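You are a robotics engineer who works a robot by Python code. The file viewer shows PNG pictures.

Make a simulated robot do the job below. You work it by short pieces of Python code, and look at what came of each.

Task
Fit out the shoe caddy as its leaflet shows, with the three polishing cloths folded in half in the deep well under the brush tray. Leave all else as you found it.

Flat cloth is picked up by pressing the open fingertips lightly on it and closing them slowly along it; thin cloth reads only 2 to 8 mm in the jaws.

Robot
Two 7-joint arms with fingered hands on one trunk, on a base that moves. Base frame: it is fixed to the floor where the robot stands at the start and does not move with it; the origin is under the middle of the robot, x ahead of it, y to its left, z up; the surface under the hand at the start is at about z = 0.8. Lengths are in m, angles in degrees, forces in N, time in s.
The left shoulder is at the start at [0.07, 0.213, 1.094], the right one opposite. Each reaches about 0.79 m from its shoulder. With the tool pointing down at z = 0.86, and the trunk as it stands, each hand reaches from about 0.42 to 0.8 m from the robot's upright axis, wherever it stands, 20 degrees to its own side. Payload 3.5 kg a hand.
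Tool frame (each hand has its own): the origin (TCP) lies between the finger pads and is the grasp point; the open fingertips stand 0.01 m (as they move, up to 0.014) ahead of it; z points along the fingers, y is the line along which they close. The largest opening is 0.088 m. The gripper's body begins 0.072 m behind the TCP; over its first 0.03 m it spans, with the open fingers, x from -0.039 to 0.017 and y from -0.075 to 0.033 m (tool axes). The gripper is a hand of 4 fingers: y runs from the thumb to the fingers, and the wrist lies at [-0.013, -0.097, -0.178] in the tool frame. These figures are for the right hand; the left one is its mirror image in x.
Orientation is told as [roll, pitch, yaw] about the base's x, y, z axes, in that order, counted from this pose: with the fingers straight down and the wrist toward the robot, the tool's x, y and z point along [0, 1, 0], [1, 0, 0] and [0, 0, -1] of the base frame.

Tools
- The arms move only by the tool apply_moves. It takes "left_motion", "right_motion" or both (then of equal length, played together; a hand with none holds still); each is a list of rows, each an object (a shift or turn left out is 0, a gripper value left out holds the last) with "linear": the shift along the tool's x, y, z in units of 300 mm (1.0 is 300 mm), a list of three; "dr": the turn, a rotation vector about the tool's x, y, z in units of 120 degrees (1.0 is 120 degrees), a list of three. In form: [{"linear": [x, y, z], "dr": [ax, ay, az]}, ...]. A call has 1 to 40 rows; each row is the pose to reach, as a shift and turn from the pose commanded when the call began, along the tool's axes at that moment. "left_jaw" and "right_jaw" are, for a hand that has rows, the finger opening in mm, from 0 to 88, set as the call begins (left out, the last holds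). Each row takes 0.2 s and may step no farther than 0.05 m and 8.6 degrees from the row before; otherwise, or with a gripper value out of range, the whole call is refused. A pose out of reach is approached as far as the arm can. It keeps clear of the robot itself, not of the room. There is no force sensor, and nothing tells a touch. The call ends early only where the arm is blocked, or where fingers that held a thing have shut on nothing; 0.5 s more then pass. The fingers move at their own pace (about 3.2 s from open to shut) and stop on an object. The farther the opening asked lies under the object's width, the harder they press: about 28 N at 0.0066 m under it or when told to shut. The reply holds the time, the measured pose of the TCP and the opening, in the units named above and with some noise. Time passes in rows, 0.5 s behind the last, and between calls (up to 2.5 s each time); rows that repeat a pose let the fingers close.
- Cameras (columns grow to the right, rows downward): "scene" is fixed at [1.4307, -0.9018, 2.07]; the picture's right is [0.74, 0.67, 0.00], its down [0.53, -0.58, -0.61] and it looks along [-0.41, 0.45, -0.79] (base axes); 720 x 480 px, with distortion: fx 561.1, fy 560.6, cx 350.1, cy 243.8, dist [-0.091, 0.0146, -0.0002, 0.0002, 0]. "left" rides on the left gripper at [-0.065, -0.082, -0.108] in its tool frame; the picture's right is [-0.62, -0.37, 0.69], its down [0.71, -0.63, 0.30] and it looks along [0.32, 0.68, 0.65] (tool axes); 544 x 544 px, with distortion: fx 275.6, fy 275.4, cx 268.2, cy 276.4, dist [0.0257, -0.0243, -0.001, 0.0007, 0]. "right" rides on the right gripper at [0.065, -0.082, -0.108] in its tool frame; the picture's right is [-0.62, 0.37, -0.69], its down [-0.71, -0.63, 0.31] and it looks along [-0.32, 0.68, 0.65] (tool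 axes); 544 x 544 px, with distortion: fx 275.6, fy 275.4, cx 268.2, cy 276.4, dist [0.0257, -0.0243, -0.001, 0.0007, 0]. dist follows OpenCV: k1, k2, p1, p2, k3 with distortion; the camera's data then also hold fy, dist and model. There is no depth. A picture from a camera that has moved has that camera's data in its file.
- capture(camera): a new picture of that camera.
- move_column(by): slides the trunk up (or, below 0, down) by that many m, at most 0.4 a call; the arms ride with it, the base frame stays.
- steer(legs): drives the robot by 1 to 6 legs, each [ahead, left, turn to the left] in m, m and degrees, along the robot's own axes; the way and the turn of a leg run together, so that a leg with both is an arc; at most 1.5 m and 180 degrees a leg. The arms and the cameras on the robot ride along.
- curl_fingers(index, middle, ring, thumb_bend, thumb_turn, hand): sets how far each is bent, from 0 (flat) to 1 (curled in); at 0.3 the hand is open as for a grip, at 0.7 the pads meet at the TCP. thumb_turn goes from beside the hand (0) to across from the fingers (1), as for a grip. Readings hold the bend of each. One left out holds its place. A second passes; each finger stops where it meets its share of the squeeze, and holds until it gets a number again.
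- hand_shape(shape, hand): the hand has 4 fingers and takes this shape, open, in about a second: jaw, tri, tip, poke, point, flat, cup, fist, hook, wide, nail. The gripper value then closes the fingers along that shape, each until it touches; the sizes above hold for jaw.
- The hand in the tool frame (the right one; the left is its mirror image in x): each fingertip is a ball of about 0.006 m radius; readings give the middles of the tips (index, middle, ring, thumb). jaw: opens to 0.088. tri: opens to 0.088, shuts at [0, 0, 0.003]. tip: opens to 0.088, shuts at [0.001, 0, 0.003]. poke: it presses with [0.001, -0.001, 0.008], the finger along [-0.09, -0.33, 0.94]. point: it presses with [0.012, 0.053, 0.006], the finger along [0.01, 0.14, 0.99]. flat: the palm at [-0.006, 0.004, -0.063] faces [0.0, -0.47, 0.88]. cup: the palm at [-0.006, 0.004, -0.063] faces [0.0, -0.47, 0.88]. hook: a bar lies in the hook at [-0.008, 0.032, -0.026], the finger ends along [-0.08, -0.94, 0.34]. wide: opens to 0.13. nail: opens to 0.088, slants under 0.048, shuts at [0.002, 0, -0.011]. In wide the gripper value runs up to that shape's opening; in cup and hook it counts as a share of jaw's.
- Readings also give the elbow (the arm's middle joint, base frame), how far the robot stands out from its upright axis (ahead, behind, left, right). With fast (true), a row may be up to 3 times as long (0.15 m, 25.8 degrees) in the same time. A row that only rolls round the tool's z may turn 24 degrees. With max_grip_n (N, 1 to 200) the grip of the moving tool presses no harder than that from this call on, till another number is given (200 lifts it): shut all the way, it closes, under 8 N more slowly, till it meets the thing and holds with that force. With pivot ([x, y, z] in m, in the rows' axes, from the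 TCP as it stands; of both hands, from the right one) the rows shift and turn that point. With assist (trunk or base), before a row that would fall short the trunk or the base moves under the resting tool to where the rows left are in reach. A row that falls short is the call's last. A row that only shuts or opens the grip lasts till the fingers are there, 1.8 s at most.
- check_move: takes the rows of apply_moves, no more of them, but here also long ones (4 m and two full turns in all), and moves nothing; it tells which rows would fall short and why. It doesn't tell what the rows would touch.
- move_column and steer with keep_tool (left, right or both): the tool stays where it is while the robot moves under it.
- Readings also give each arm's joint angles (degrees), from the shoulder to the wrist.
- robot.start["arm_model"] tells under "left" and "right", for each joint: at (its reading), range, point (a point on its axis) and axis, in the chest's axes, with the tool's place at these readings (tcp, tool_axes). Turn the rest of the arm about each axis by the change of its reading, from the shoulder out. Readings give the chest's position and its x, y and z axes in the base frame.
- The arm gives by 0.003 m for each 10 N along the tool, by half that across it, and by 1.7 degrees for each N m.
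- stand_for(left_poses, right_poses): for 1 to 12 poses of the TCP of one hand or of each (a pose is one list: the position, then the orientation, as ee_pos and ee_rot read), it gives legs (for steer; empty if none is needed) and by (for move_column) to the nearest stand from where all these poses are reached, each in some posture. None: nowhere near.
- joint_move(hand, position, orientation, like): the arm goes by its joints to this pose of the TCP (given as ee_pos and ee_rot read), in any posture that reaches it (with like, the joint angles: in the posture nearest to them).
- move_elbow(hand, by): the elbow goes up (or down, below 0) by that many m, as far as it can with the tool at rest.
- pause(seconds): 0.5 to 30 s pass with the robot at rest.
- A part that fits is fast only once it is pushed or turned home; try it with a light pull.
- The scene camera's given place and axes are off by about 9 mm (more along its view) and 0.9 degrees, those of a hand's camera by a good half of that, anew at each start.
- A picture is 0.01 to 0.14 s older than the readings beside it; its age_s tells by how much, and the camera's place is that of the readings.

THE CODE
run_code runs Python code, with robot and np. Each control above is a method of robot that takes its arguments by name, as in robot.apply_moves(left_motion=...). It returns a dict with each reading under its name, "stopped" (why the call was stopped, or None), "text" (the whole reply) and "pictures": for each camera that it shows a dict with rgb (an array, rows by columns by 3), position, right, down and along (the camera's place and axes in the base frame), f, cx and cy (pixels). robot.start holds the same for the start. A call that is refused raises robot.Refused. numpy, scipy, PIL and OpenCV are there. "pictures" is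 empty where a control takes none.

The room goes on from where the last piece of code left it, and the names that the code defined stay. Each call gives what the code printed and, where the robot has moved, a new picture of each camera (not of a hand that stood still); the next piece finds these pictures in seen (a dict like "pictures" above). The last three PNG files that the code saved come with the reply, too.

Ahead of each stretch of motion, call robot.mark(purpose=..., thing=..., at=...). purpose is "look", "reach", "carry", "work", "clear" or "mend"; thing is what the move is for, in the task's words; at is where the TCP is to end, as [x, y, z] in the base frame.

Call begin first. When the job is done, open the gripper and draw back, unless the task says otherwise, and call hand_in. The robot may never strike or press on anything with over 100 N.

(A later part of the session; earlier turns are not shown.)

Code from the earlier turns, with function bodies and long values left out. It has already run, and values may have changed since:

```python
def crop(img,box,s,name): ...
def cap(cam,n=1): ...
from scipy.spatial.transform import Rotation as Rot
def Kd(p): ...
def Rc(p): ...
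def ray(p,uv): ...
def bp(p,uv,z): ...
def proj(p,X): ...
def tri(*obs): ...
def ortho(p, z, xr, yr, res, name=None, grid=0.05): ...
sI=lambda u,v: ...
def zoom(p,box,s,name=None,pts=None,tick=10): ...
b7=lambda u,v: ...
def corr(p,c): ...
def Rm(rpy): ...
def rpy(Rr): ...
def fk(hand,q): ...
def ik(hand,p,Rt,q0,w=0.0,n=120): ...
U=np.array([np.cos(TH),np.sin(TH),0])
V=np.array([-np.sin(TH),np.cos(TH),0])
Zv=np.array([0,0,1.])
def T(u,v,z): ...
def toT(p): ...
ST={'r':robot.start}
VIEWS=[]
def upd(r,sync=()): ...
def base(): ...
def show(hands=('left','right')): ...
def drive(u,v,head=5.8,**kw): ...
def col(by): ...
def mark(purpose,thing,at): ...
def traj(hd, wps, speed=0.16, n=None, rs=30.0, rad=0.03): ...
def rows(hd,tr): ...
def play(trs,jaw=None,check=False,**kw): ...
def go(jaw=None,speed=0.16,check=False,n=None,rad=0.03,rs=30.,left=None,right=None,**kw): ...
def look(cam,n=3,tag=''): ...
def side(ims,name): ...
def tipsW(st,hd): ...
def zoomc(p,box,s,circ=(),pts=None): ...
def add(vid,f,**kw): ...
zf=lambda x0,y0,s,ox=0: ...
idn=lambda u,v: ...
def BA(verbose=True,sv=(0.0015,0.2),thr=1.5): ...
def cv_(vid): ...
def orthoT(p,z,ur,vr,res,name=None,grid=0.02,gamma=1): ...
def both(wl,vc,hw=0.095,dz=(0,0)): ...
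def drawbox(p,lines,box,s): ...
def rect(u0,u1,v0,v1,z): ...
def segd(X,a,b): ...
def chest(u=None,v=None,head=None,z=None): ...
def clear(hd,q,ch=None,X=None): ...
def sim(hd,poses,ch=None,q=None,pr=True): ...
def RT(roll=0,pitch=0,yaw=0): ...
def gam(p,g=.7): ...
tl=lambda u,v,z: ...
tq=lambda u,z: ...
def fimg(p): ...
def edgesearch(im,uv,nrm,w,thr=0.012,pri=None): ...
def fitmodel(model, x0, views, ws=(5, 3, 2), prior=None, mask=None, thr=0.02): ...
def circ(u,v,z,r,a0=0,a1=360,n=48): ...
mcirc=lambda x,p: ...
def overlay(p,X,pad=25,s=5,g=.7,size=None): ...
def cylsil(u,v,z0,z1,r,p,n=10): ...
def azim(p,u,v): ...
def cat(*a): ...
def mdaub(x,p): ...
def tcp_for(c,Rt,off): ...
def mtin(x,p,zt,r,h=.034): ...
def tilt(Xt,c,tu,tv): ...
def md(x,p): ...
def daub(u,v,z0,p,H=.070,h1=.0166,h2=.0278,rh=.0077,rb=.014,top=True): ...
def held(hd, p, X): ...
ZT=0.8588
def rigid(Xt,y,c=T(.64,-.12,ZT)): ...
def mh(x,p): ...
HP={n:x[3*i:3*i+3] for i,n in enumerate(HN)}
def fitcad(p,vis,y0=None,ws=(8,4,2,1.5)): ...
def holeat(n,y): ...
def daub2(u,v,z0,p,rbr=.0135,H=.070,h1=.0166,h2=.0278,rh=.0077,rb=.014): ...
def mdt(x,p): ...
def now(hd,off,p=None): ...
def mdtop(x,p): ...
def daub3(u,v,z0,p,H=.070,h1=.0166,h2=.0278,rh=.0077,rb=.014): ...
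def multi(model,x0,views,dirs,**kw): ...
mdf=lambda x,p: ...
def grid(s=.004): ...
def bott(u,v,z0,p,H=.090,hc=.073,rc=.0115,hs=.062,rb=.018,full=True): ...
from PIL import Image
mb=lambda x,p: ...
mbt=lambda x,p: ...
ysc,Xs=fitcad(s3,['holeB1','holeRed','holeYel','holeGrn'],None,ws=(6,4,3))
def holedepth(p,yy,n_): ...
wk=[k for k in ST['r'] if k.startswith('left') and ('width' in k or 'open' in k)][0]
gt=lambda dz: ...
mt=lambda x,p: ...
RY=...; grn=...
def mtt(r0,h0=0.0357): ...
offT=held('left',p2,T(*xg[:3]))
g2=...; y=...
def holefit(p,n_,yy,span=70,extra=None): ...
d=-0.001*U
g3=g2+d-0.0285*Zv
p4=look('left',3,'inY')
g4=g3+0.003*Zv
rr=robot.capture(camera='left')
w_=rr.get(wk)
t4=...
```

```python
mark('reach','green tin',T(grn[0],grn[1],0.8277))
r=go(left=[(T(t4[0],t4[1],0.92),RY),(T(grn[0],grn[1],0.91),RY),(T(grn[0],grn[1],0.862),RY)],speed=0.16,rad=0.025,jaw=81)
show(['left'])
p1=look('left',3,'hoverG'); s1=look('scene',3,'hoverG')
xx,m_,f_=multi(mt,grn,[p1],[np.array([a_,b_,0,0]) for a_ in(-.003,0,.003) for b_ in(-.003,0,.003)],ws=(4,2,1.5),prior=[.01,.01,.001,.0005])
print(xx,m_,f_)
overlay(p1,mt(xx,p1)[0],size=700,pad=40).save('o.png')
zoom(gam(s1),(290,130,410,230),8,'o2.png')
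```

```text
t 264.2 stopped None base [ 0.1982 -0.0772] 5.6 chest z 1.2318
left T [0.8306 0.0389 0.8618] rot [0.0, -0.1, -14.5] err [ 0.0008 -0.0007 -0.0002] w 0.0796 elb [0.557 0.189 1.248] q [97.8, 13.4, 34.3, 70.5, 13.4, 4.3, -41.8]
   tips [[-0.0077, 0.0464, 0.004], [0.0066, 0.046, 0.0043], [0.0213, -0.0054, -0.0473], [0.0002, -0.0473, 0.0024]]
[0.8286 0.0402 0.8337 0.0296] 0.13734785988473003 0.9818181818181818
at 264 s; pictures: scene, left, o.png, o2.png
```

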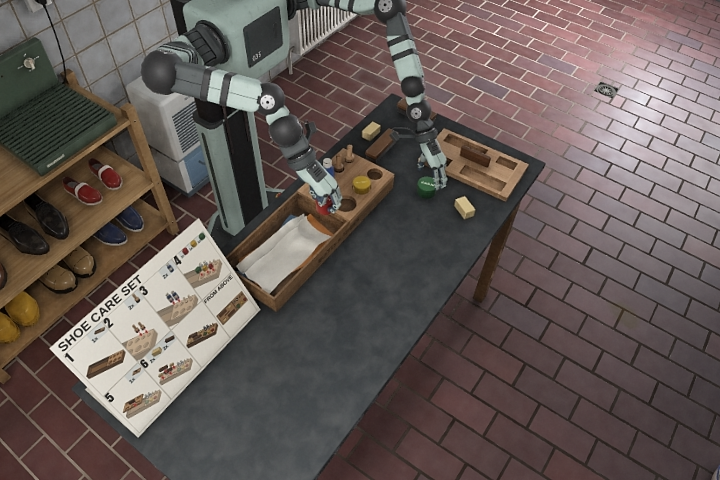

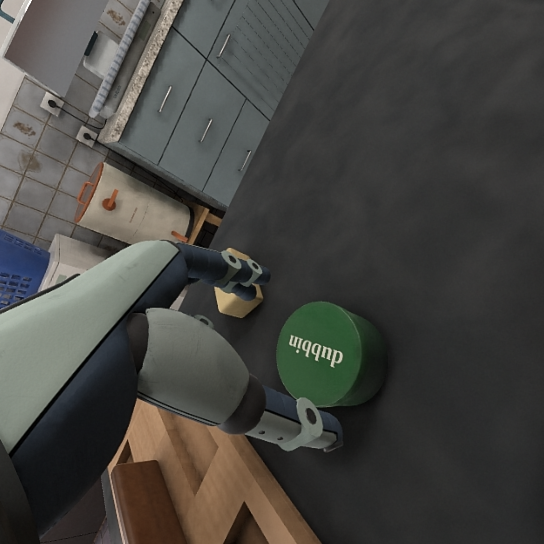

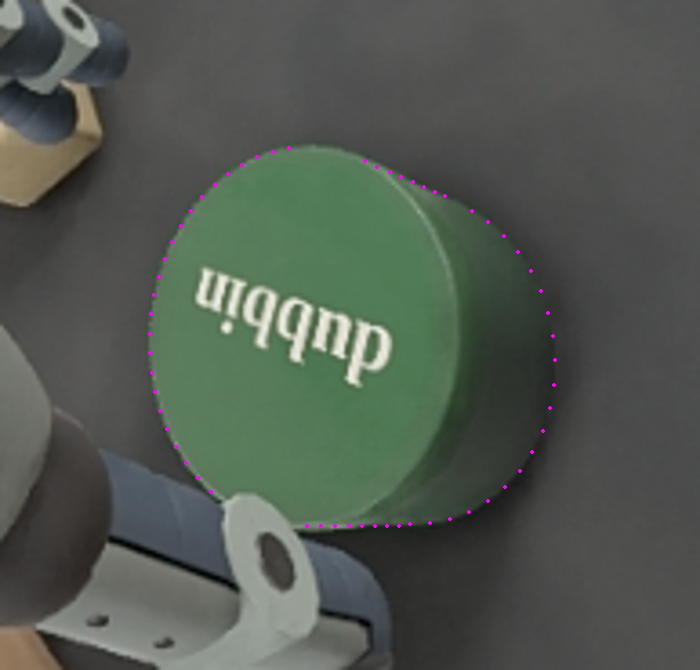

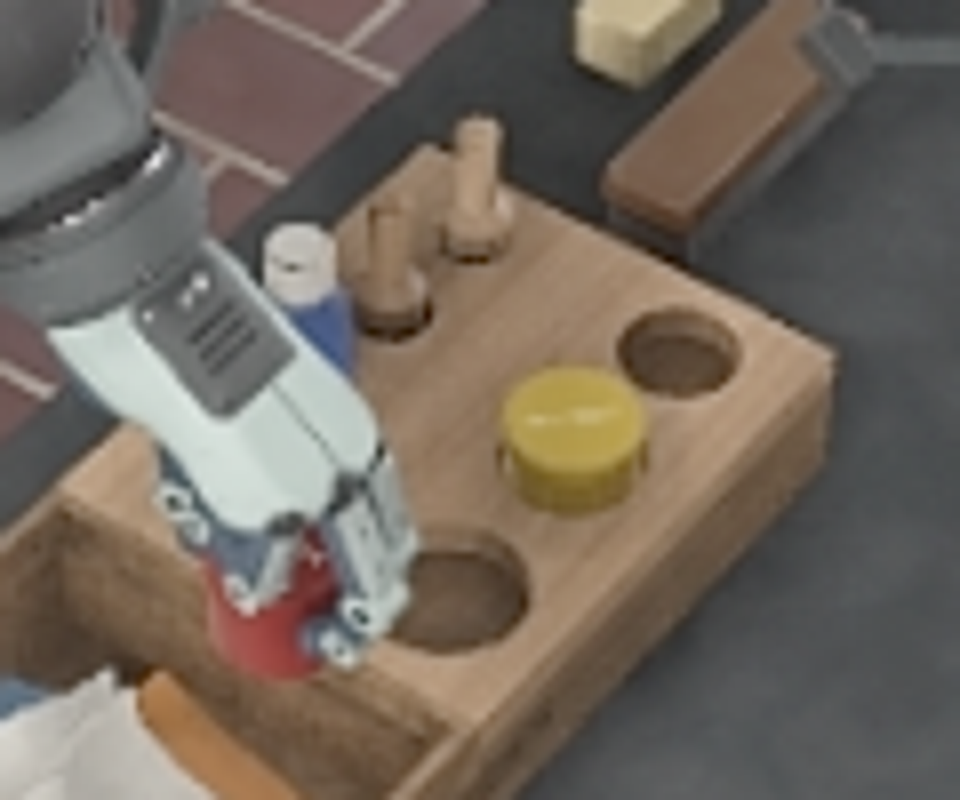

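```python
g=T(xx[0]-0.0006,xx[1]+0.0005,0.8265)
mark('reach','green tin',g)
r=go(left=[(g,RY)],speed=0.1)
r=go(left=[(g,RY)],jaw=0,n=2,max_grip_n=12)
show(['left'])
p2=look('left',3,'gripG')
mG=mtt(0.0297)
xg,m_,f_=multi(mG,[xx[0],xx[1],0.798,0,0],[p2],[np.array([a_,b_,0,0,0]) for a_ in(-.0015,0,.0015) for b_ in(-.0015,0,.0015)],ws=(4,2,1.5),prior=[.01,.01,.0007,.02,.02])
offT=held('left',p2,T(*xg[:3])); print(xg,m_,f_,offT)
overlay(p2,mG(xg,p2)[0],size=600,pad=40).save('o1.png')
if 0.046<ST['r'][wk]<0.06 and f_>0.7:
    h=holeat('holeGrn',y)
    g2=tcp_for(T(h[0]-0.0002,h[1]+0.001,h[2]+0.013),RY,offT); t2=toT(g2); print(t2)
    mark('carry','green tin',g2-0.026*Zv)
    r=go(left=[(T(xx[0],xx[1],0.93),RY),(T(t2[0]+0.005,t2[1],0.94),RY),(g2,RY)],speed=0.16,rad=0.03)
    show(['left'])
    p3=look('left',3,'overG'); s3=look('scene',3,'overG')
    b0=now('left',offT,p3); print(b0)
    x3,m_,f_=multi(mG,[*b0,0,0],[p3],[np.array([a_,b_,0,0,0]) for a_ in(-.0015,0,.0015) for b_ in(-.0015,0,.0015)],ws=(4,2,1.5),prior=[.01,.01,.0007,.03,.03])
    print(x3,m_,f_)
    hc_,Xh=holefit(p3,'holeGrn',y,span=65)
    overlay(p3,np.r_[mG(x3,p3)[0],Xh],size=800,pad=40).save('o.png')
    xs,m_,f_=multi(mG,[x3[0],x3[1]-.0015,x3[2]-.0022,0,0],[s3],[np.array([a_,b_,0,0,0]) for a_ in(-.003,0,.003) for b_ in(-.003,0,.003)],ws=(4,3),prior=[.01,.01,.0003,.002,.002])
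    print(xs,m_,f_,holeat('holeGrn',ysc))
    overlay(s3,np.r_[mG(xs,s3)[0][::2],rigid(circ(*HP['holeGrn'][:2],ZT,HP['holeGrn'][2],n=20),ysc)[0]],size=700,pad=12).save('o2.png')
```

```text
t 267.5 stopped None base [ 0.1982 -0.0772] 5.6 chest z 1.2318
left T [0.8282 0.0398 0.8262] rot [0.0, -0.1, -14.5] err [ 0.0002 -0.0009 -0.0003] w 0.0556 elb [0.558 0.181 1.219] q [92.3, 12.0, 33.2, 65.7, 10.5, 4.9, -42.5]
   tips [[-0.0075, 0.0314, 0.0045], [0.0079, 0.0316, 0.0028], [0.021, -0.0057, -0.0523], [-0.0003, -0.0341, 0.0036]]
[ 0.8282  0.0403  0.7981  0.0008 -0.0219] 0.19149497366506474 0.9111111111111111 [ 0.0004 -0.0002  0.0281]
[ 0.6954 -0.1927  0.9026]
t 271.3 stopped None base [ 0.1982 -0.0772] 5.6 chest z 1.2314
left T [ 0.6957 -0.1938  0.902 ] rot [-0.1, 0.0, -14.5] err [ 0.0002 -0.0011 -0.0006] w 0.0525 elb [0.542 0.04  1.284] q [104.5, -14.6, 49.8, 84.1, 41.0, 18.6, -9.8]
   tips [[-0.0075, 0.0326, 0.0028], [0.0079, 0.0316, 0.0028], [0.0218, -0.0036, -0.0545], [-0.0005, -0.0338, 0.0022]]
[ 0.6956 -0.1934  0.8739]
[ 0.6952 -0.1935  0.8741  0.0407  0.0324] 0.24008432335512458 0.9347826086956522
holefit [ 0.6957 -0.1922] 0.23 0.98 vs [ 0.6956 -0.1932  0.8615]
[ 0.6959 -0.1973  0.8719 -0.     -0.    ] 0.334515644876217 0.84 [ 0.6959 -0.1948  0.859 ]
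at 271 s; pictures: scene, left, o1.png, o.png, o2.png
```

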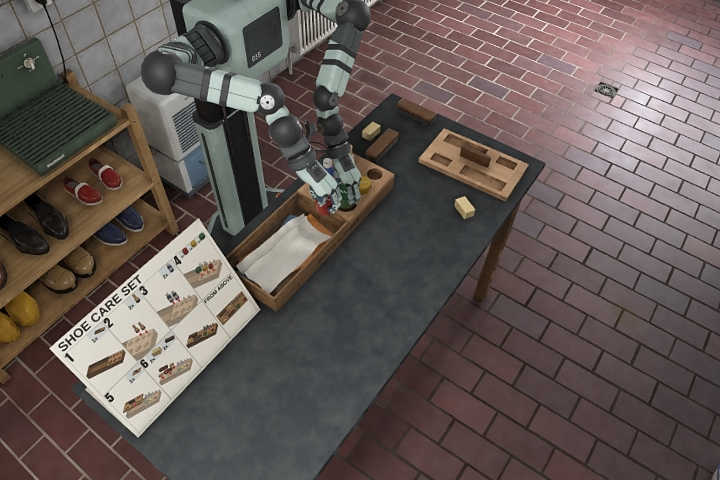

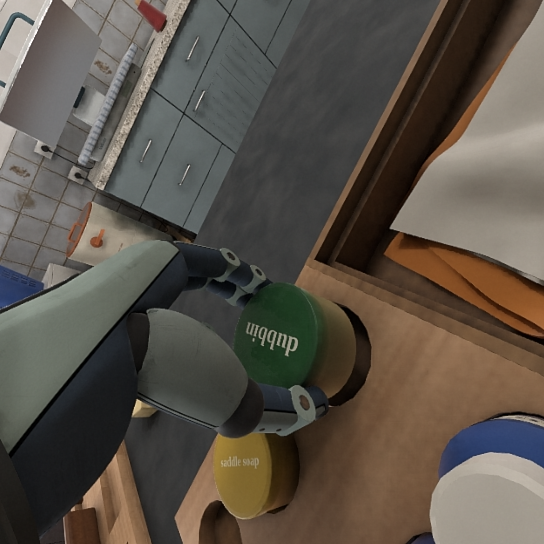

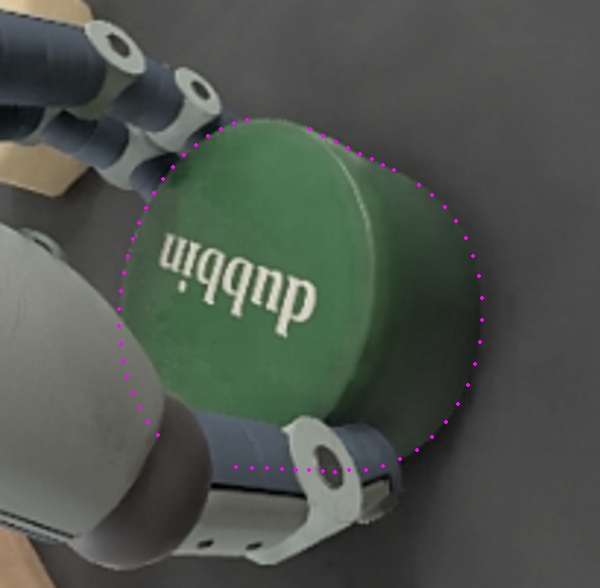

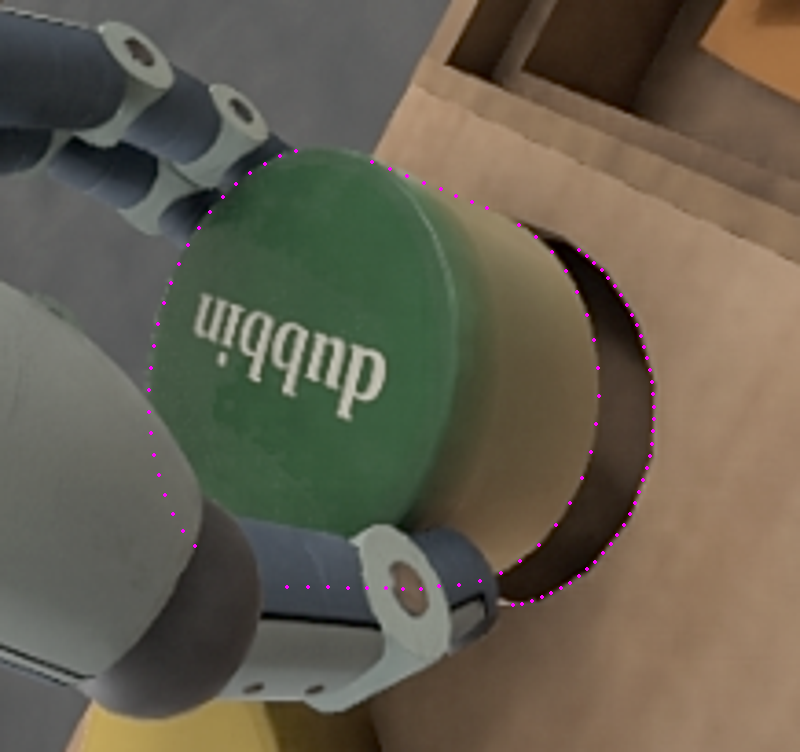

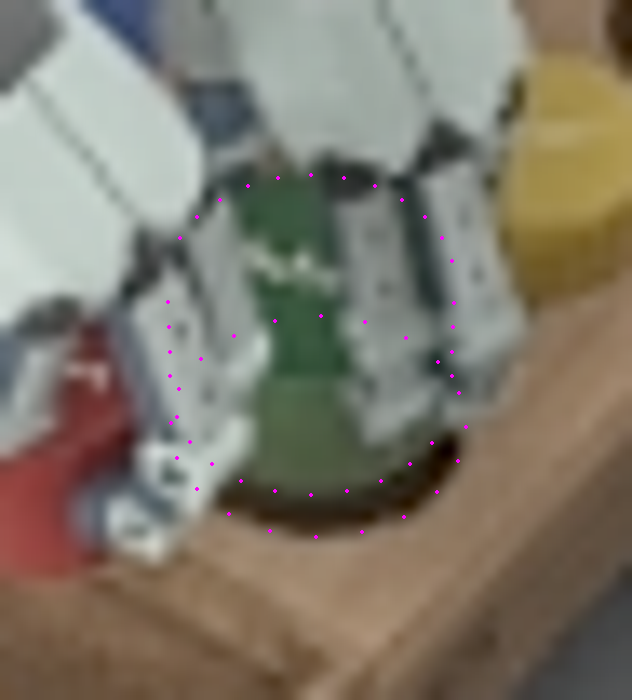

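```python
d=0.0004*U+0.0013*V
g3=g2+d-0.0255*Zv
mark('carry','green tin',g3)
r=go(left=[(g2+d-0.006*Zv,RY),(g3,RY)],n=5,rad=0.002)
show(['left'])
p4=look('left',3,'inG')
print(now('left',offT,p4))
zoom(gam(p4),(210,260,400,440),5,'o.png')
```

```text
t 272.6 stopped None base [ 0.1982 -0.0772] 5.6 chest z 1.2321
left T [ 0.6964 -0.1917  0.8766] rot [-0.1, 0.0, -14.4] err [ 0.0006 -0.0003 -0.0005] w 0.0534 elb [0.546 0.042 1.259] q [99.3, -14.2, 49.6, 81.2, 40.5, 21.5, -13.1]
   tips [[-0.008, 0.0316, 0.0035], [0.0079, 0.0316, 0.0028], [0.0228, -0.0028, -0.055], [0.0014, -0.0343, 0.0026]]
[ 0.6963 -0.1912  0.8485]
at 273 s; pictures: scene, left, o.png
```

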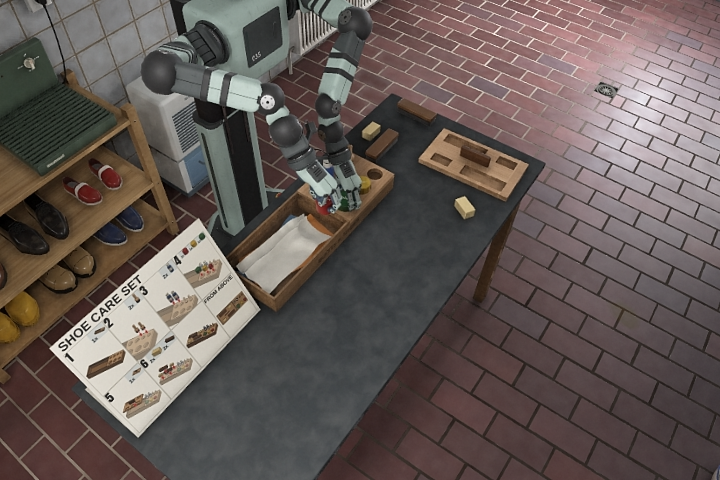

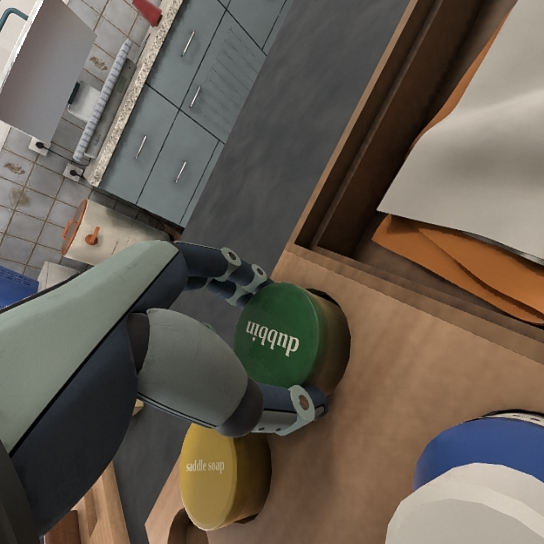

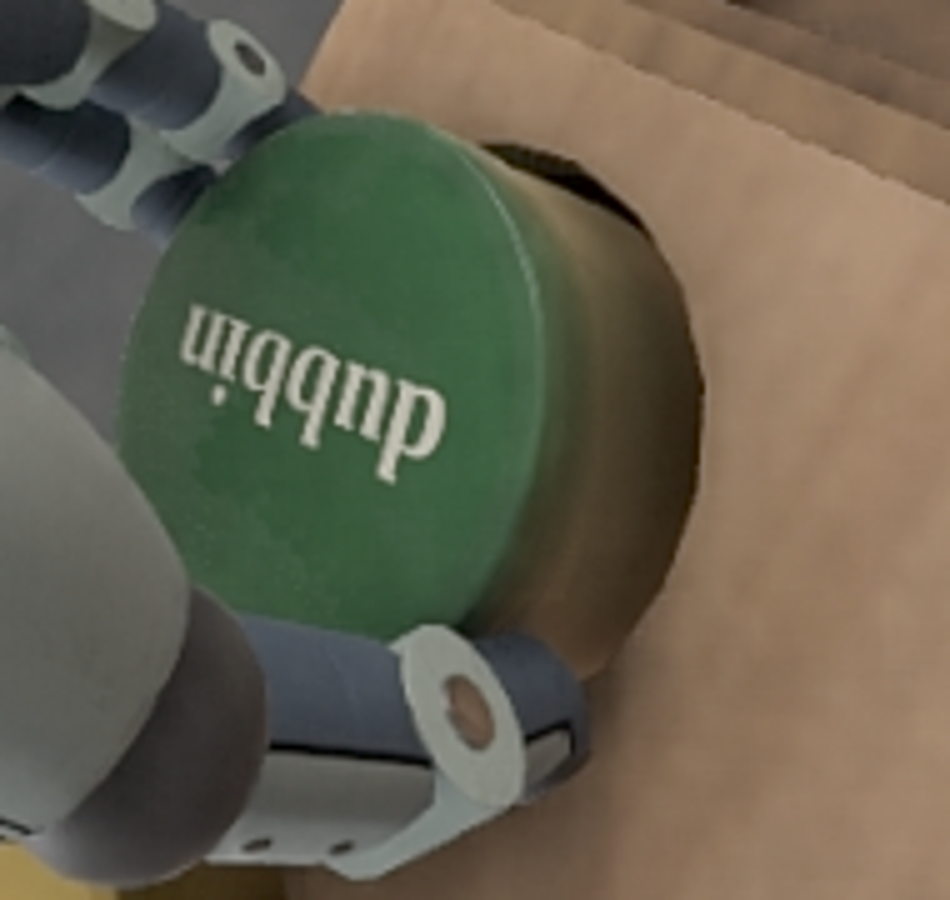

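```python
ids={v['tag']+v['cam']:v['id'] for v in VIEWS}
ps=look('scene',6,'preTray')
orthoT(ps,0.813,(0.46,1.10),(-0.04,0.42),0.0005,'o.png',gamma=0.8)
va=cv_(ids['preB2left'])
Image.fromarray(gam(va)['rgb']).resize((1088,1088),Image.LANCZOS).save('l.png')
vb=cv_(ids['hoverD1left'])
Image.fromarray(gam(vb)['rgb']).resize((1088,1088),Image.LANCZOS).save('l2.png')
```

```text
at 273 s; pictures: o.png, l.png, l2.png
```

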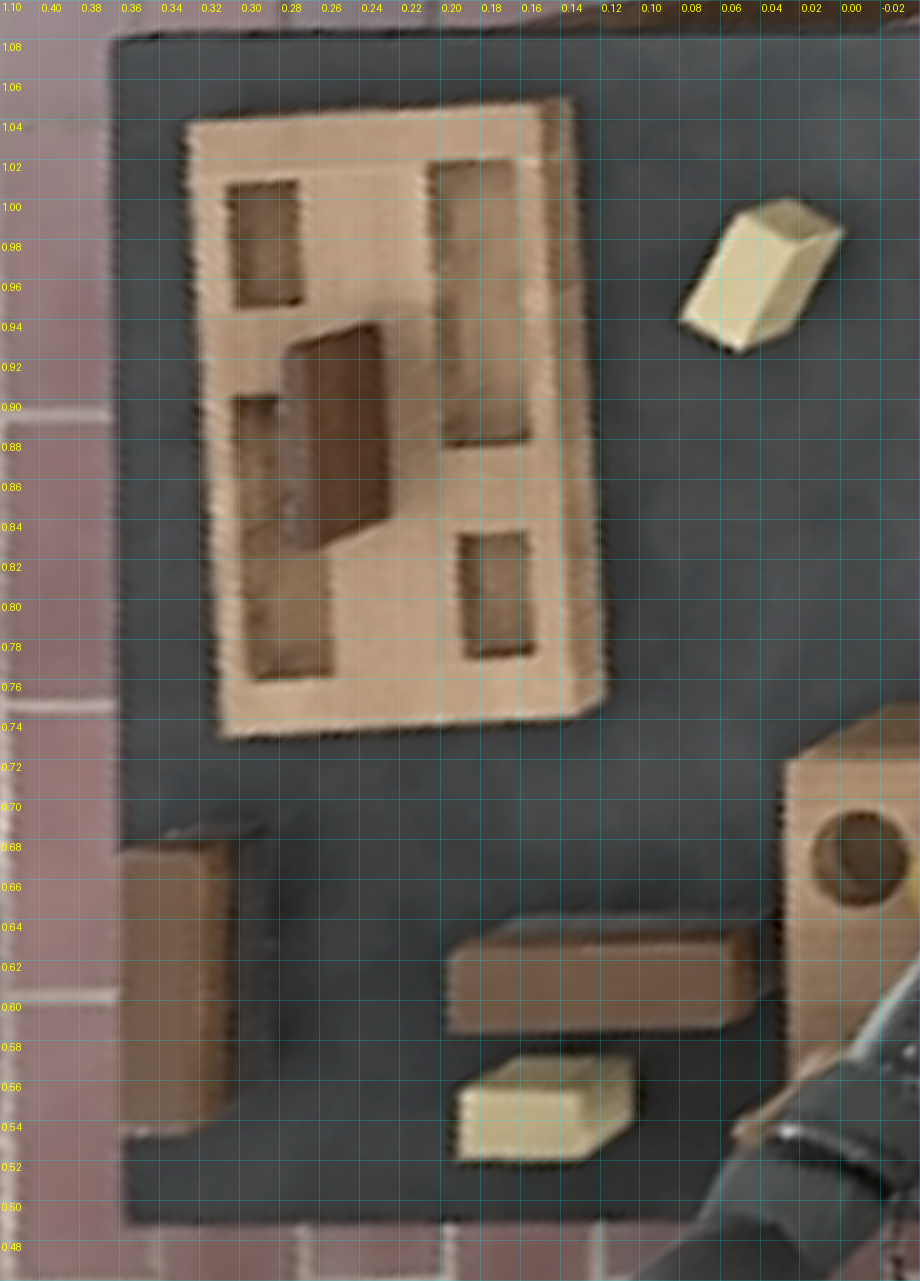

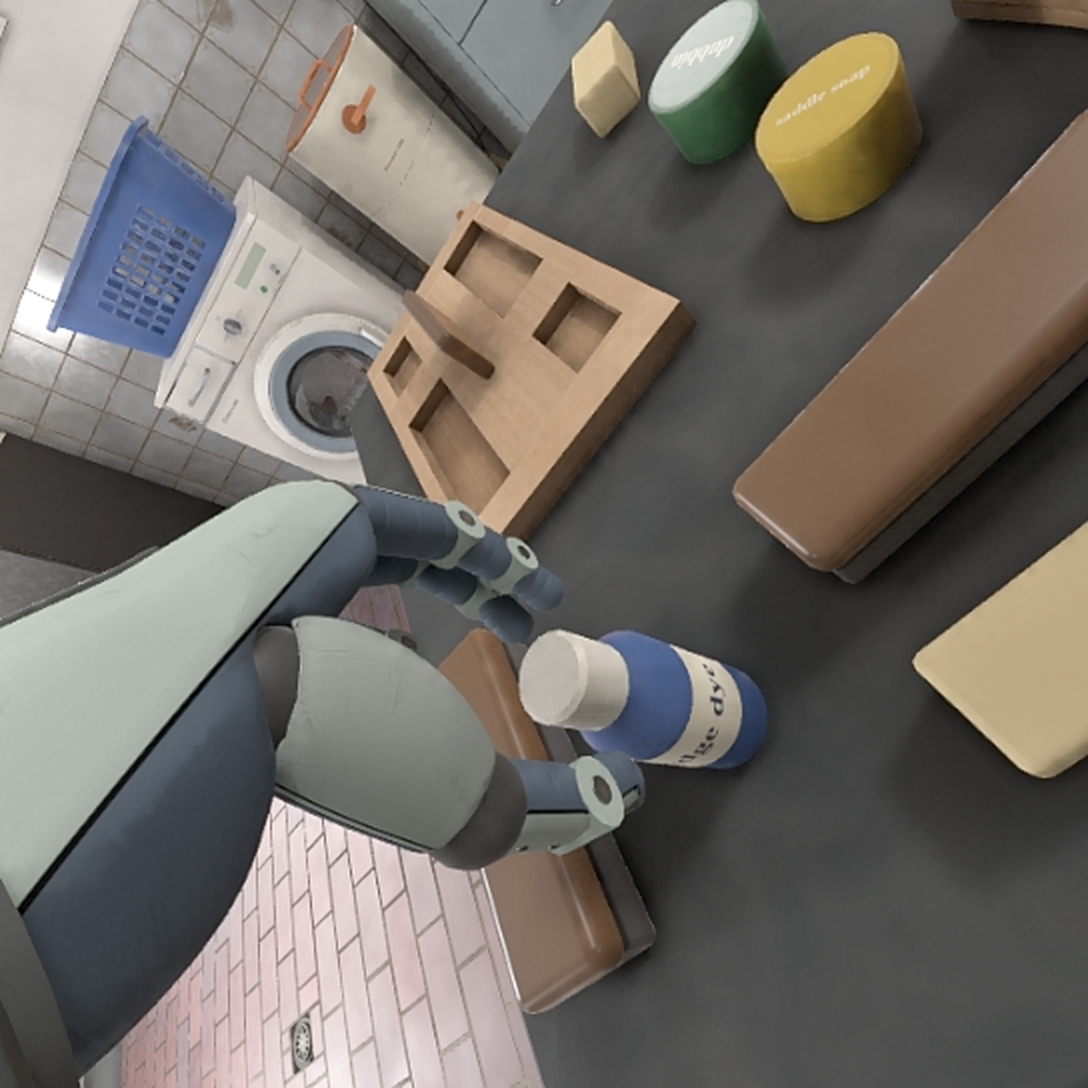

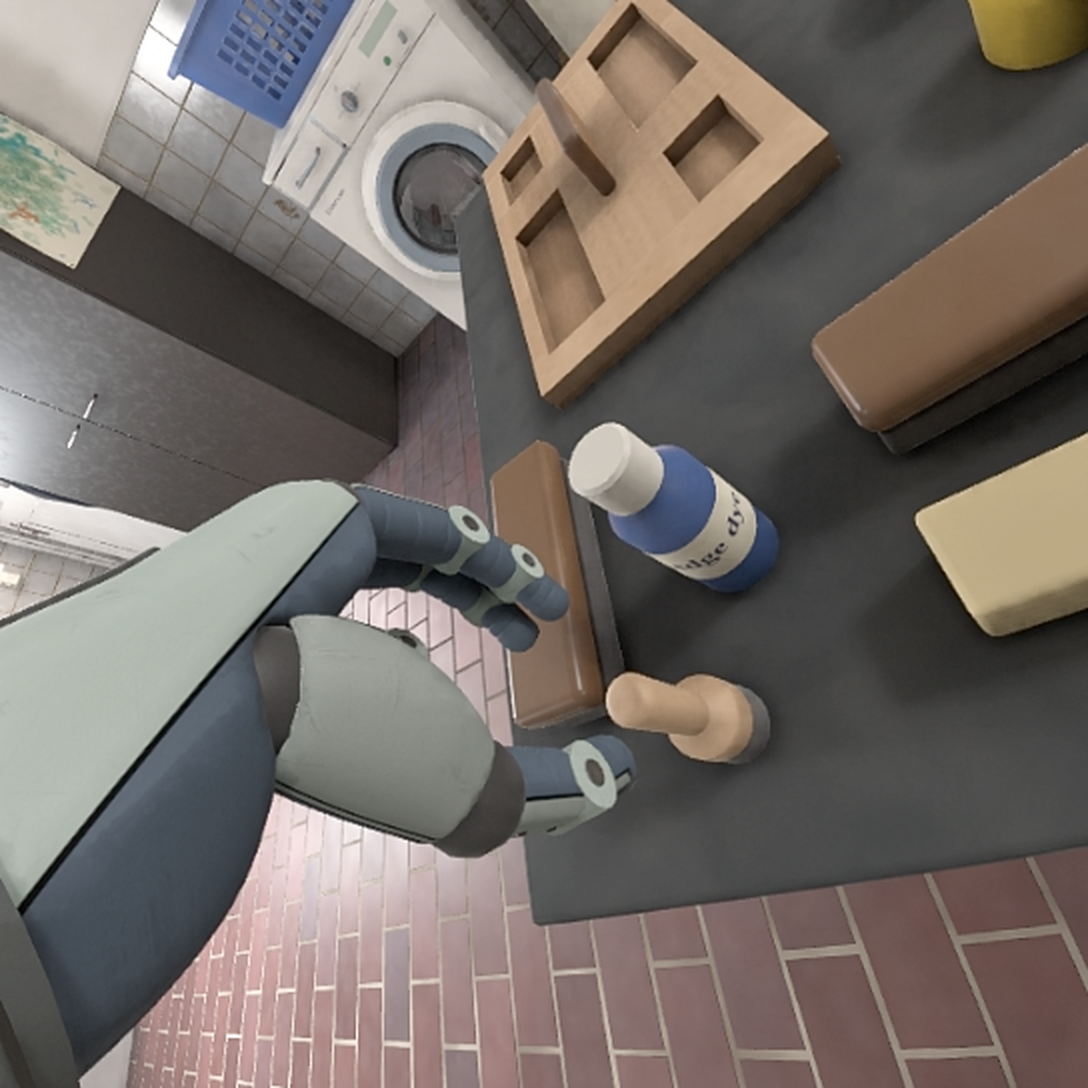

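```python
def segs(S,step=0.008,trim=0.003):
    P_=[];Tn=[]
    for a,b,n in S:
        a=np.array(a,float);b=np.array(b,float);L_=np.linalg.norm(b-a);t=(b-a)/L_
        tr=min(trim,L_*0.3)
        for s in np.linspace(tr,L_-tr,n): P_.append(a+s*t);Tn.append(t)
    return np.array(P_),np.array(Tn)
def poseR(yaw,tu=0,tv=0):
    c,s=np.cos(yaw),np.sin(yaw)
    A=np.c_[c*U+s*V,-s*U+c*V,Zv]
    return Rot.from_rotvec(tu*V-tv*U).as_matrix()@A
def place(Xt,x):
    A=poseR(x[3],*(x[4:6] if len(x)>=6 else ())); return Xt[0]@A.T+T(x[0],x[1],x[2]),Xt[1]@A.T
def rs(cx,cy,l,w,z,nl=8,nw=5,sides='abcd'):
    c=[(cx-l/2,cy-w/2,z),(cx+l/2,cy-w/2,z),(cx+l/2,cy+w/2,z),(cx-l/2,cy+w/2,z)]
    return [(c[i],c[(i+1)%4],nl if i%2==0 else nw) for i in range(4) if 'abcd'[i] in sides]
def traytop(D):
    L_,W_,bx,by,bl,bw,kx,ky,kl,kw=D
    S=rs(0,0,L_,W_,0,20,14)
    for sg in(1,-1): S+=rs(sg*bx,sg*by,bl,bw,0,10,5)+rs(sg*kx,sg*ky,kl,kw,0,6,5)
    return segs(S)
TD0=np.array([.306,.176,.054,-.052,.143,.043,-.091,-.052,.063,.036])
tv_=[cv_(ids['hoverD1left']),cv_(ids['preB2left']),ps]
def mtray(x,p):
    i=[q['id'] for q in tv_].index(p['id']); return place(traytop(x[:10]),x[10+4*i:14+4*i])
x0=np.r_[TD0,[.889,.2305,.8155,.062],[.889,.2305,.8155,.062],[.889,.229,.813,.062]]
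xt,m_,f_,_=fitmodel(mtray,x0,tv_,ws=(6,4,2,1.5),prior=[.01]*10+[.01,.01,.005,.05]*2+[.01,.01,.0005,.05])
print(xt[:10].round(4),xt[10:].reshape(-1,4).round(4),m_,f_)
for i,p in enumerate(tv_): overlay(p,mtray(xt,p)[0],size=900,pad=10).save(f'o{i}.png')
```

```text
[ 0.3078  0.1759  0.0553 -0.0524  0.1441  0.0448 -0.0911 -0.0525  0.063   0.0367] [[0.8889 0.2298 0.8145 0.0581]
 [0.8887 0.2301 0.815  0.0579]
 [0.8903 0.2297 0.813  0.0585]] 0.14016744698370504 0.9921722113502935
at 273 s; pictures: o0.png, o1.png, o2.png
```

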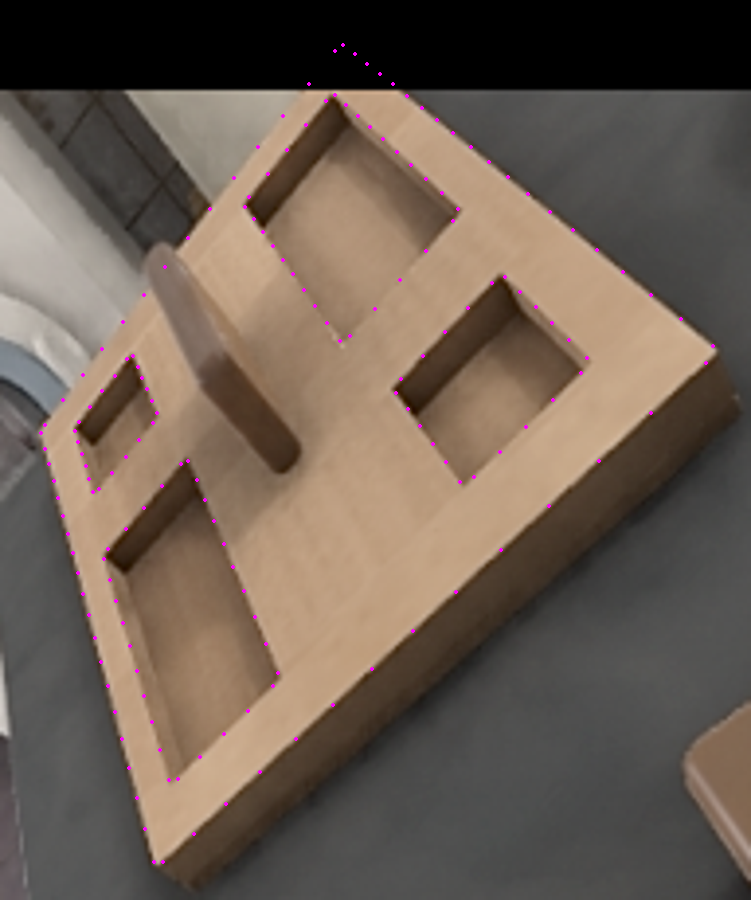

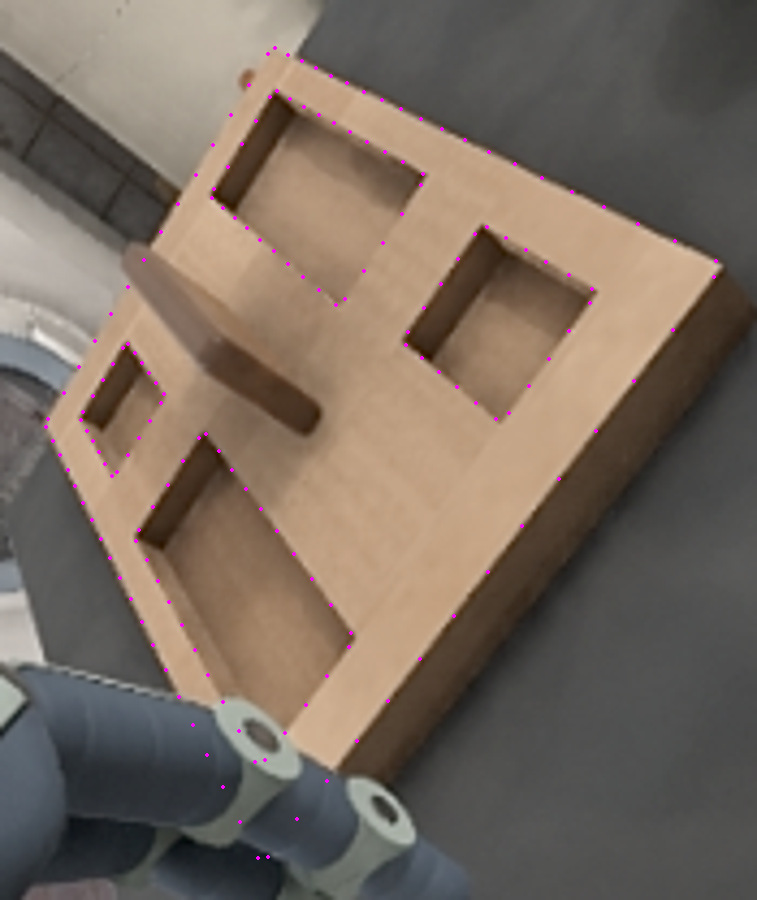

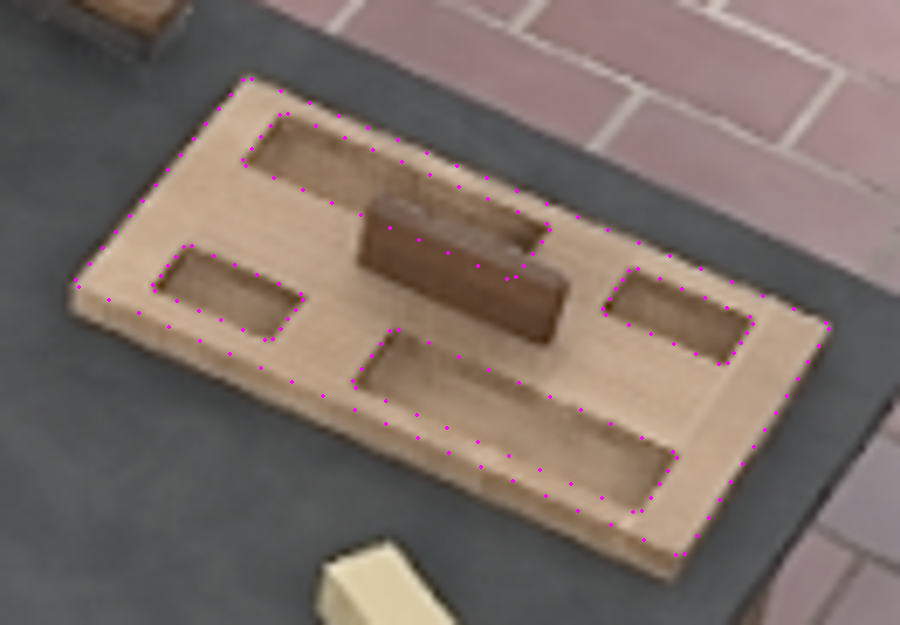

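```python
def boxsil(x,L_,W_,z0,z1,p,bev=0.0015,inner=False,nl=10,nw=5,nz=3,only=None):
    # silhouette edges of an upright box with pose x (u,v,z,yaw,..), local z0..z1
    A=poseR(x[3],*(x[4:6] if len(x)>=6 else ())); c=A.T@(np.array(p['position'])-T(x[0],x[1],x[2]))
    hx,hy=L_/2,W_/2; S=[]; b=bev*0.3
    vis={('x',1):c[0]>hx,('x',-1):c[0]<-hx,('y',1):c[1]>hy,('y',-1):c[1]<-hy}
    for s in(1,-1):
        zz=z0+b if vis[('y',s)] else z1-b
        if only is None or (only=='top')==(not vis[('y',s)]): S.append(((-hx,s*(hy-b),zz),(hx,s*(hy-b),zz),nl))
        zz=z0+b if vis[('x',s)] else z1-b
        if only is None or (only=='top')==(not vis[('x',s)]): S.append(((s*(hx-b),-hy,zz),(s*(hx-b),hy,zz),nw))
    if only is None:
      for sx in(1,-1):
        for sy in(1,-1):
            if vis[('x',sx)]!=vis[('y',sy)]: S.append(((sx*(hx-b),sy*(hy-b),z0),(sx*(hx-b),sy*(hy-b),z1),nz))
    return S
def fixvis(p,x):  # freeze the camera side so the point count stays the same
    return p
TD=xt[:10].copy(); TP=xt[10:].reshape(-1,4).copy()
def mfin(x,p):
    i=[q['id'] for q in tv_].index(p['id']); return place(segs(boxsil(TP[i],x[0],x[1],0,x[2],p,bev=.003)),TP[i])
xf,m_,f_=multi(mfin,[.095,.012,.038],tv_,[np.array([a_,0,b_]) for a_ in(-.005,0,.005) for b_ in(-.004,0,.004)],ws=(4,3,2),prior=[.01,.003,.01]); print(xf,m_,f_)
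side([overlay(p,mfin(xf,p)[0],size=500,pad=8) for p in tv_],'o0.png')
# blocks
kv=[cv_(ids['preB1left']),cv_(ids['preB2left']),cv_(ids['hoverD1left']),ps]
def mblk(x,p):
    o=(0.001,-0.0005,-0.002) if p['cam']=='scene' else (0,0,0)
    xx=np.array([x[0]+o[0],x[1]+o[1],0.7975+o[2],x[2]]); return place(segs(boxsil(xx,x[3],x[4],0,x[5],p,bev=.002,nl=8),trim=.004),xx)
xk1,m_,f_=multi(mblk,[.546,.148,np.pi/2,.06,.034,.03],kv,[np.array([a_,b_,0,0,0,0]) for a_ in(-.004,0,.004) for b_ in(-.004,0,.004)],ws=(8,4,2),prior=[.02,.02,.1,.005,.005,.005]); print('blk1',xk1,m_,f_)
side([overlay(p,mblk(xk1,p)[0],size=400,pad=8) for p in kv],'o1.png')
kv2=[cv_(ids['preB2left']),cv_(ids['preB1left']),cv_(ids['hoverGleft']),ps]
xk2,m_,f_=multi(mblk,[.966,.035,np.radians(-30),*xk1[3:]],kv2,[np.array([a_,b_,0,0,0,0]) for a_ in(-.004,0,.004) for b_ in(-.004,0,.004)],ws=(6,4,2),prior=[.02,.02,.2,.0005,.0005,.0005]); print('blk2',xk2,m_,f_)
side([overlay(p,mblk(xk2,p)[0],size=400,pad=8) for p in kv2],'o2.png')
```

```text
[0.0993 0.0108 0.0425] 0.19445647595108734 0.86
Traceback (most recent call last):
  File "code107", line 28, in <module>
    xk1,m_,f_=multi(mblk,[.546,.148,np.pi/2,.06,.034,.03],kv,[np.array([a_,b_,0,0,0,0]) for a_ in(-.004,0,.004) for b_ in(-.004,0,.004)],ws=(8,4,2),prior=[.02,.02,.1,.005,.005,.005]); print('blk1',xk1,m_,f_)
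              ~~~~~^^^^^^^^^^^^^^^^^^^^^^^^^^^^^^^^^^^^^^^^^^^^^^^^^^^^^^^^^^^^^^^^^^^^^^^^^^^^^^^^^^^^^^^^^^^^^^^^^^^^^^^^^^^^^^^^^^^^^^^^^^^^^^^^^^^^^^^^^^^^^^^^^^^^^^^^^^^^^^^^^^^
  File "code78", line 7, in multi
    x,m,f_,_=fitmodel(model,np.array(x0)+d,views,**kw)
             ~~~~~~~~^^^^^^^^^^^^^^^^^^^^^^^^^^^^^^^^^
  File "code60", line 28, in fitmodel
    s=least_squares(f,x,loss='cauchy',f_scale=0.5,x_scale=0.001); x=s.x
  File "code60", line 25, in f
    r=[(((proj(p,model(y,p)[0]).reshape(-1,2)-q)*n).sum(1))[ok] for p,(q,n,ok) in zip(views,D)]
          ~~~~~~~~~~~~~~~~~~~~~~~~~~~~~~~~~~~^~
ValueError: operands could not be broadcast together with shapes (26,2) (32,2)
at 273 s; pictures: o0.png
```

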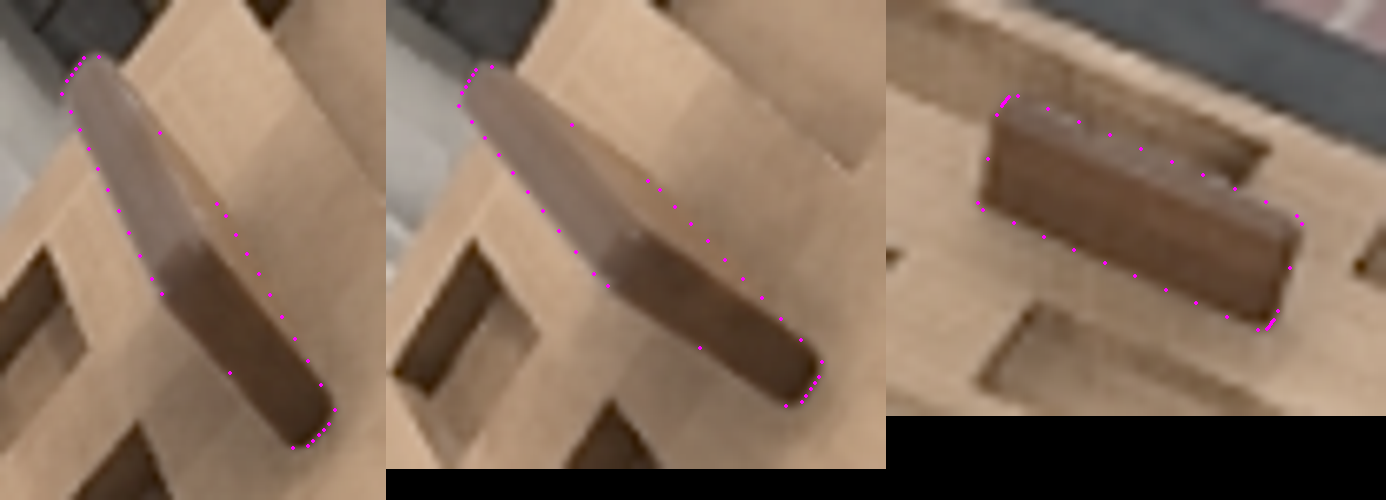

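```python
def boxsil(x,L_,W_,z0,z1,p,bev=0.0015,nl=10,nw=5,nz=3,only=None,ref=None):
    xr,Lr,Wr=ref if ref is not None else (x,L_,W_)
    A=poseR(xr[3]); c=A.T@(np.array(p['position'])-T(xr[0],xr[1],xr[2]))
    hx,hy=L_/2,W_/2; S=[]; b=bev*0.3
    vis={('x',1):c[0]>Lr/2,('x',-1):c[0]<-Lr/2,('y',1):c[1]>Wr/2,('y',-1):c[1]<-Wr/2}
    for s in(1,-1):
        zz=z0+b if vis[('y',s)] else z1-b
        if only is None or (only=='top')==(not vis[('y',s)]): S.append(((-hx,s*(hy-b),zz),(hx,s*(hy-b),zz),nl))
        zz=z0+b if vis[('x',s)] else z1-b
        if only is None or (only=='top')==(not vis[('x',s)]): S.append(((s*(hx-b),-hy,zz),(s*(hx-b),hy,zz),nw))
    if only is None:
      for sx in(1,-1):
        for sy in(1,-1):
            if vis[('x',sx)]!=vis[('y',sy)]: S.append(((sx*(hx-b),sy*(hy-b),z0),(sx*(hx-b),sy*(hy-b),z1),nz))
    return S
def MB(x0):
    def m(x,p):
        o=(0.001,-0.0005,-0.002) if p['cam']=='scene' else (0,0,0)
        xx=np.array([x[0]+o[0],x[1]+o[1],0.7975+o[2],x[2]])
        return place(segs(boxsil(xx,x[3],x[4],0,x[5],p,bev=.002,nl=8,ref=([x0[0],x0[1],.7975,x0[2]],x0[3],x0[4])),trim=.004),xx)
    return m
x0=[.546,.148,np.pi/2,.06,.034,.03]; mblk=MB(x0)
xk1,m_,f_=multi(mblk,x0,kv,[np.array([a_,b_,0,0,0,0]) for a_ in(-.004,0,.004) for b_ in(-.004,0,.004)],ws=(8,4,2),prior=[.02,.02,.1,.005,.005,.005]); print('blk1',xk1,m_,f_)
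side([overlay(p,mblk(xk1,p)[0],size=400,pad=8) for p in kv],'o1.png')
kv2=[cv_(ids['preB2left']),cv_(ids['preB1left']),cv_(ids['hoverGleft']),ps]
x0=[.966,.035,np.radians(-30),*xk1[3:]]; mblk=MB(x0)
xk2,m_,f_=multi(mblk,x0,kv2,[np.array([a_,b_,0,0,0,0]) for a_ in(-.004,0,.004) for b_ in(-.004,0,.004)],ws=(6,4,2),prior=[.02,.02,.2,.0005,.0005,.0005]); print('blk2',xk2,m_,f_)
side([overlay(p,mblk(xk2,p)[0],size=400,pad=8) for p in kv2],'o2.png')
```

```text
blk1 [0.543  0.1501 1.5739 0.0601 0.0342 0.0292] 0.17237408175522834 0.801980198019802
blk2 [ 0.9601  0.0422 -0.5061  0.0601  0.0341  0.0293] 0.21235621975671665 0.832
at 273 s; pictures: o1.png, o2.png
```

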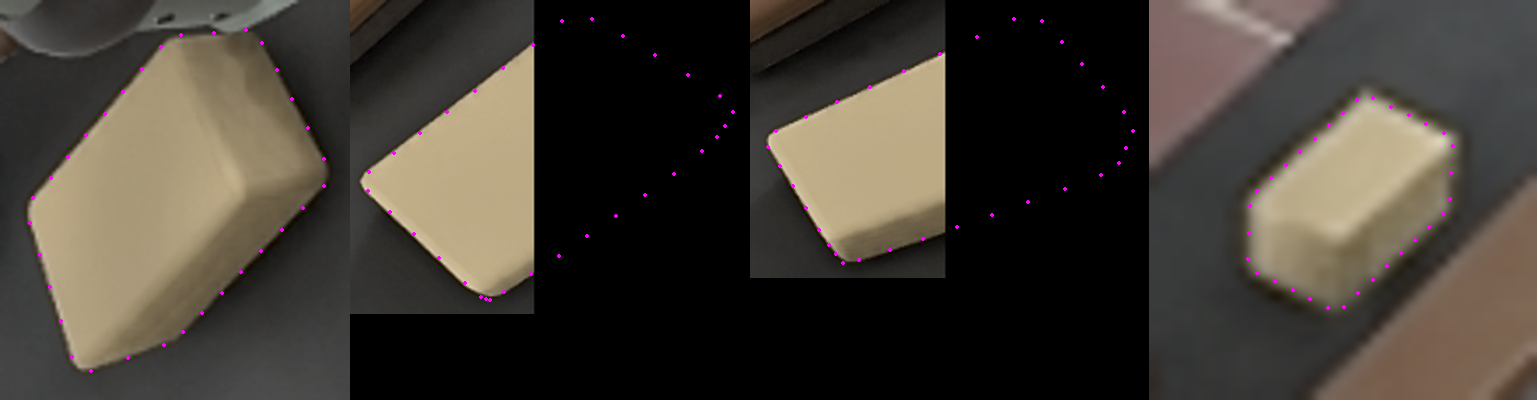

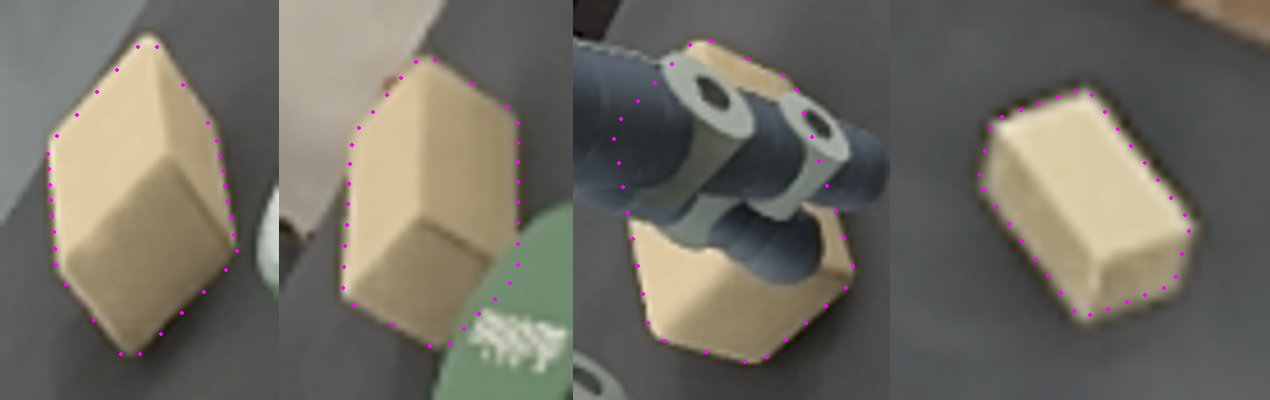

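```python
def MBR(x0):
    # x: u,v,yaw,L,W,H,hw(wood bottom),Lb,Wb
    def m(x,p):
        o=(0.001,-0.0005,-0.002) if p['cam']=='scene' else (0,0,0)
        xx=np.array([x[0]+o[0],x[1]+o[1],0.7975+o[2],x[2]]); ref=([x0[0],x0[1],.7975,x0[2]],x0[3],x0[4])
        S=boxsil(xx,x[3],x[4],x[6],x[5],p,bev=.004,nl=14,ref=ref)
        if p['cam']!='scene': S+=boxsil(xx,x[7],x[8],0,x[6],p,bev=.001,nl=14,ref=ref,only='bot')
        return place(segs(S,trim=.006),xx)
    return m
bv=[cv_(ids['preB2left']),cv_(ids['hoverD1left']),cv_(ids['preBleft']),ps]
x0=[.612,.113,np.pi/2,.141,.042,.034,.017,.135,.036]; mbr=MBR(x0)
xr1,m_,f_=multi(mbr,x0,bv,[np.array([a_,b_,0,0,0,c_,0,0,0]) for a_ in(-.003,0,.003) for b_ in(-.004,0,.004) for c_ in(0,.004)],ws=(8,4,2),prior=[.02,.02,.1,.002,.002,.005,.005,.004,.004]); print('br1',xr1,m_,f_)
side([overlay(p,mbr(xr1,p)[0],size=480,pad=8) for p in bv],'o1.png')
bv2=[cv_(ids['preB2left']),cv_(ids['hoverD1left']),ps]
x0=[.612,.322,0,*xr1[3:]]; mbr=MBR(x0)
xr2,m_,f_=multi(mbr,x0,bv2,[np.array([a_,b_,0,0,0,0,0,0,0]) for a_ in(-.005,0,.005) for b_ in(-.005,0,.005)],ws=(8,4,2),prior=[.02,.02,.1,.001,.001,.001,.001,.001,.001]); print('br2',xr2,m_,f_)
side([overlay(p,mbr(xr2,p)[0],size=600,pad=8) for p in bv2],'o2.png')
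```

```text
br1 [0.6146 0.1114 1.5999 0.1384 0.0408 0.0372 0.0186 0.1354 0.0372] 0.25480384826909147 0.6894409937888198
br2 [ 0.6114  0.3188 -0.0097  0.1343  0.0408  0.0399  0.0239  0.134   0.0321] 0.19663409016113506 0.8445945945945946
at 273 s; pictures: o1.png, o2.png
```

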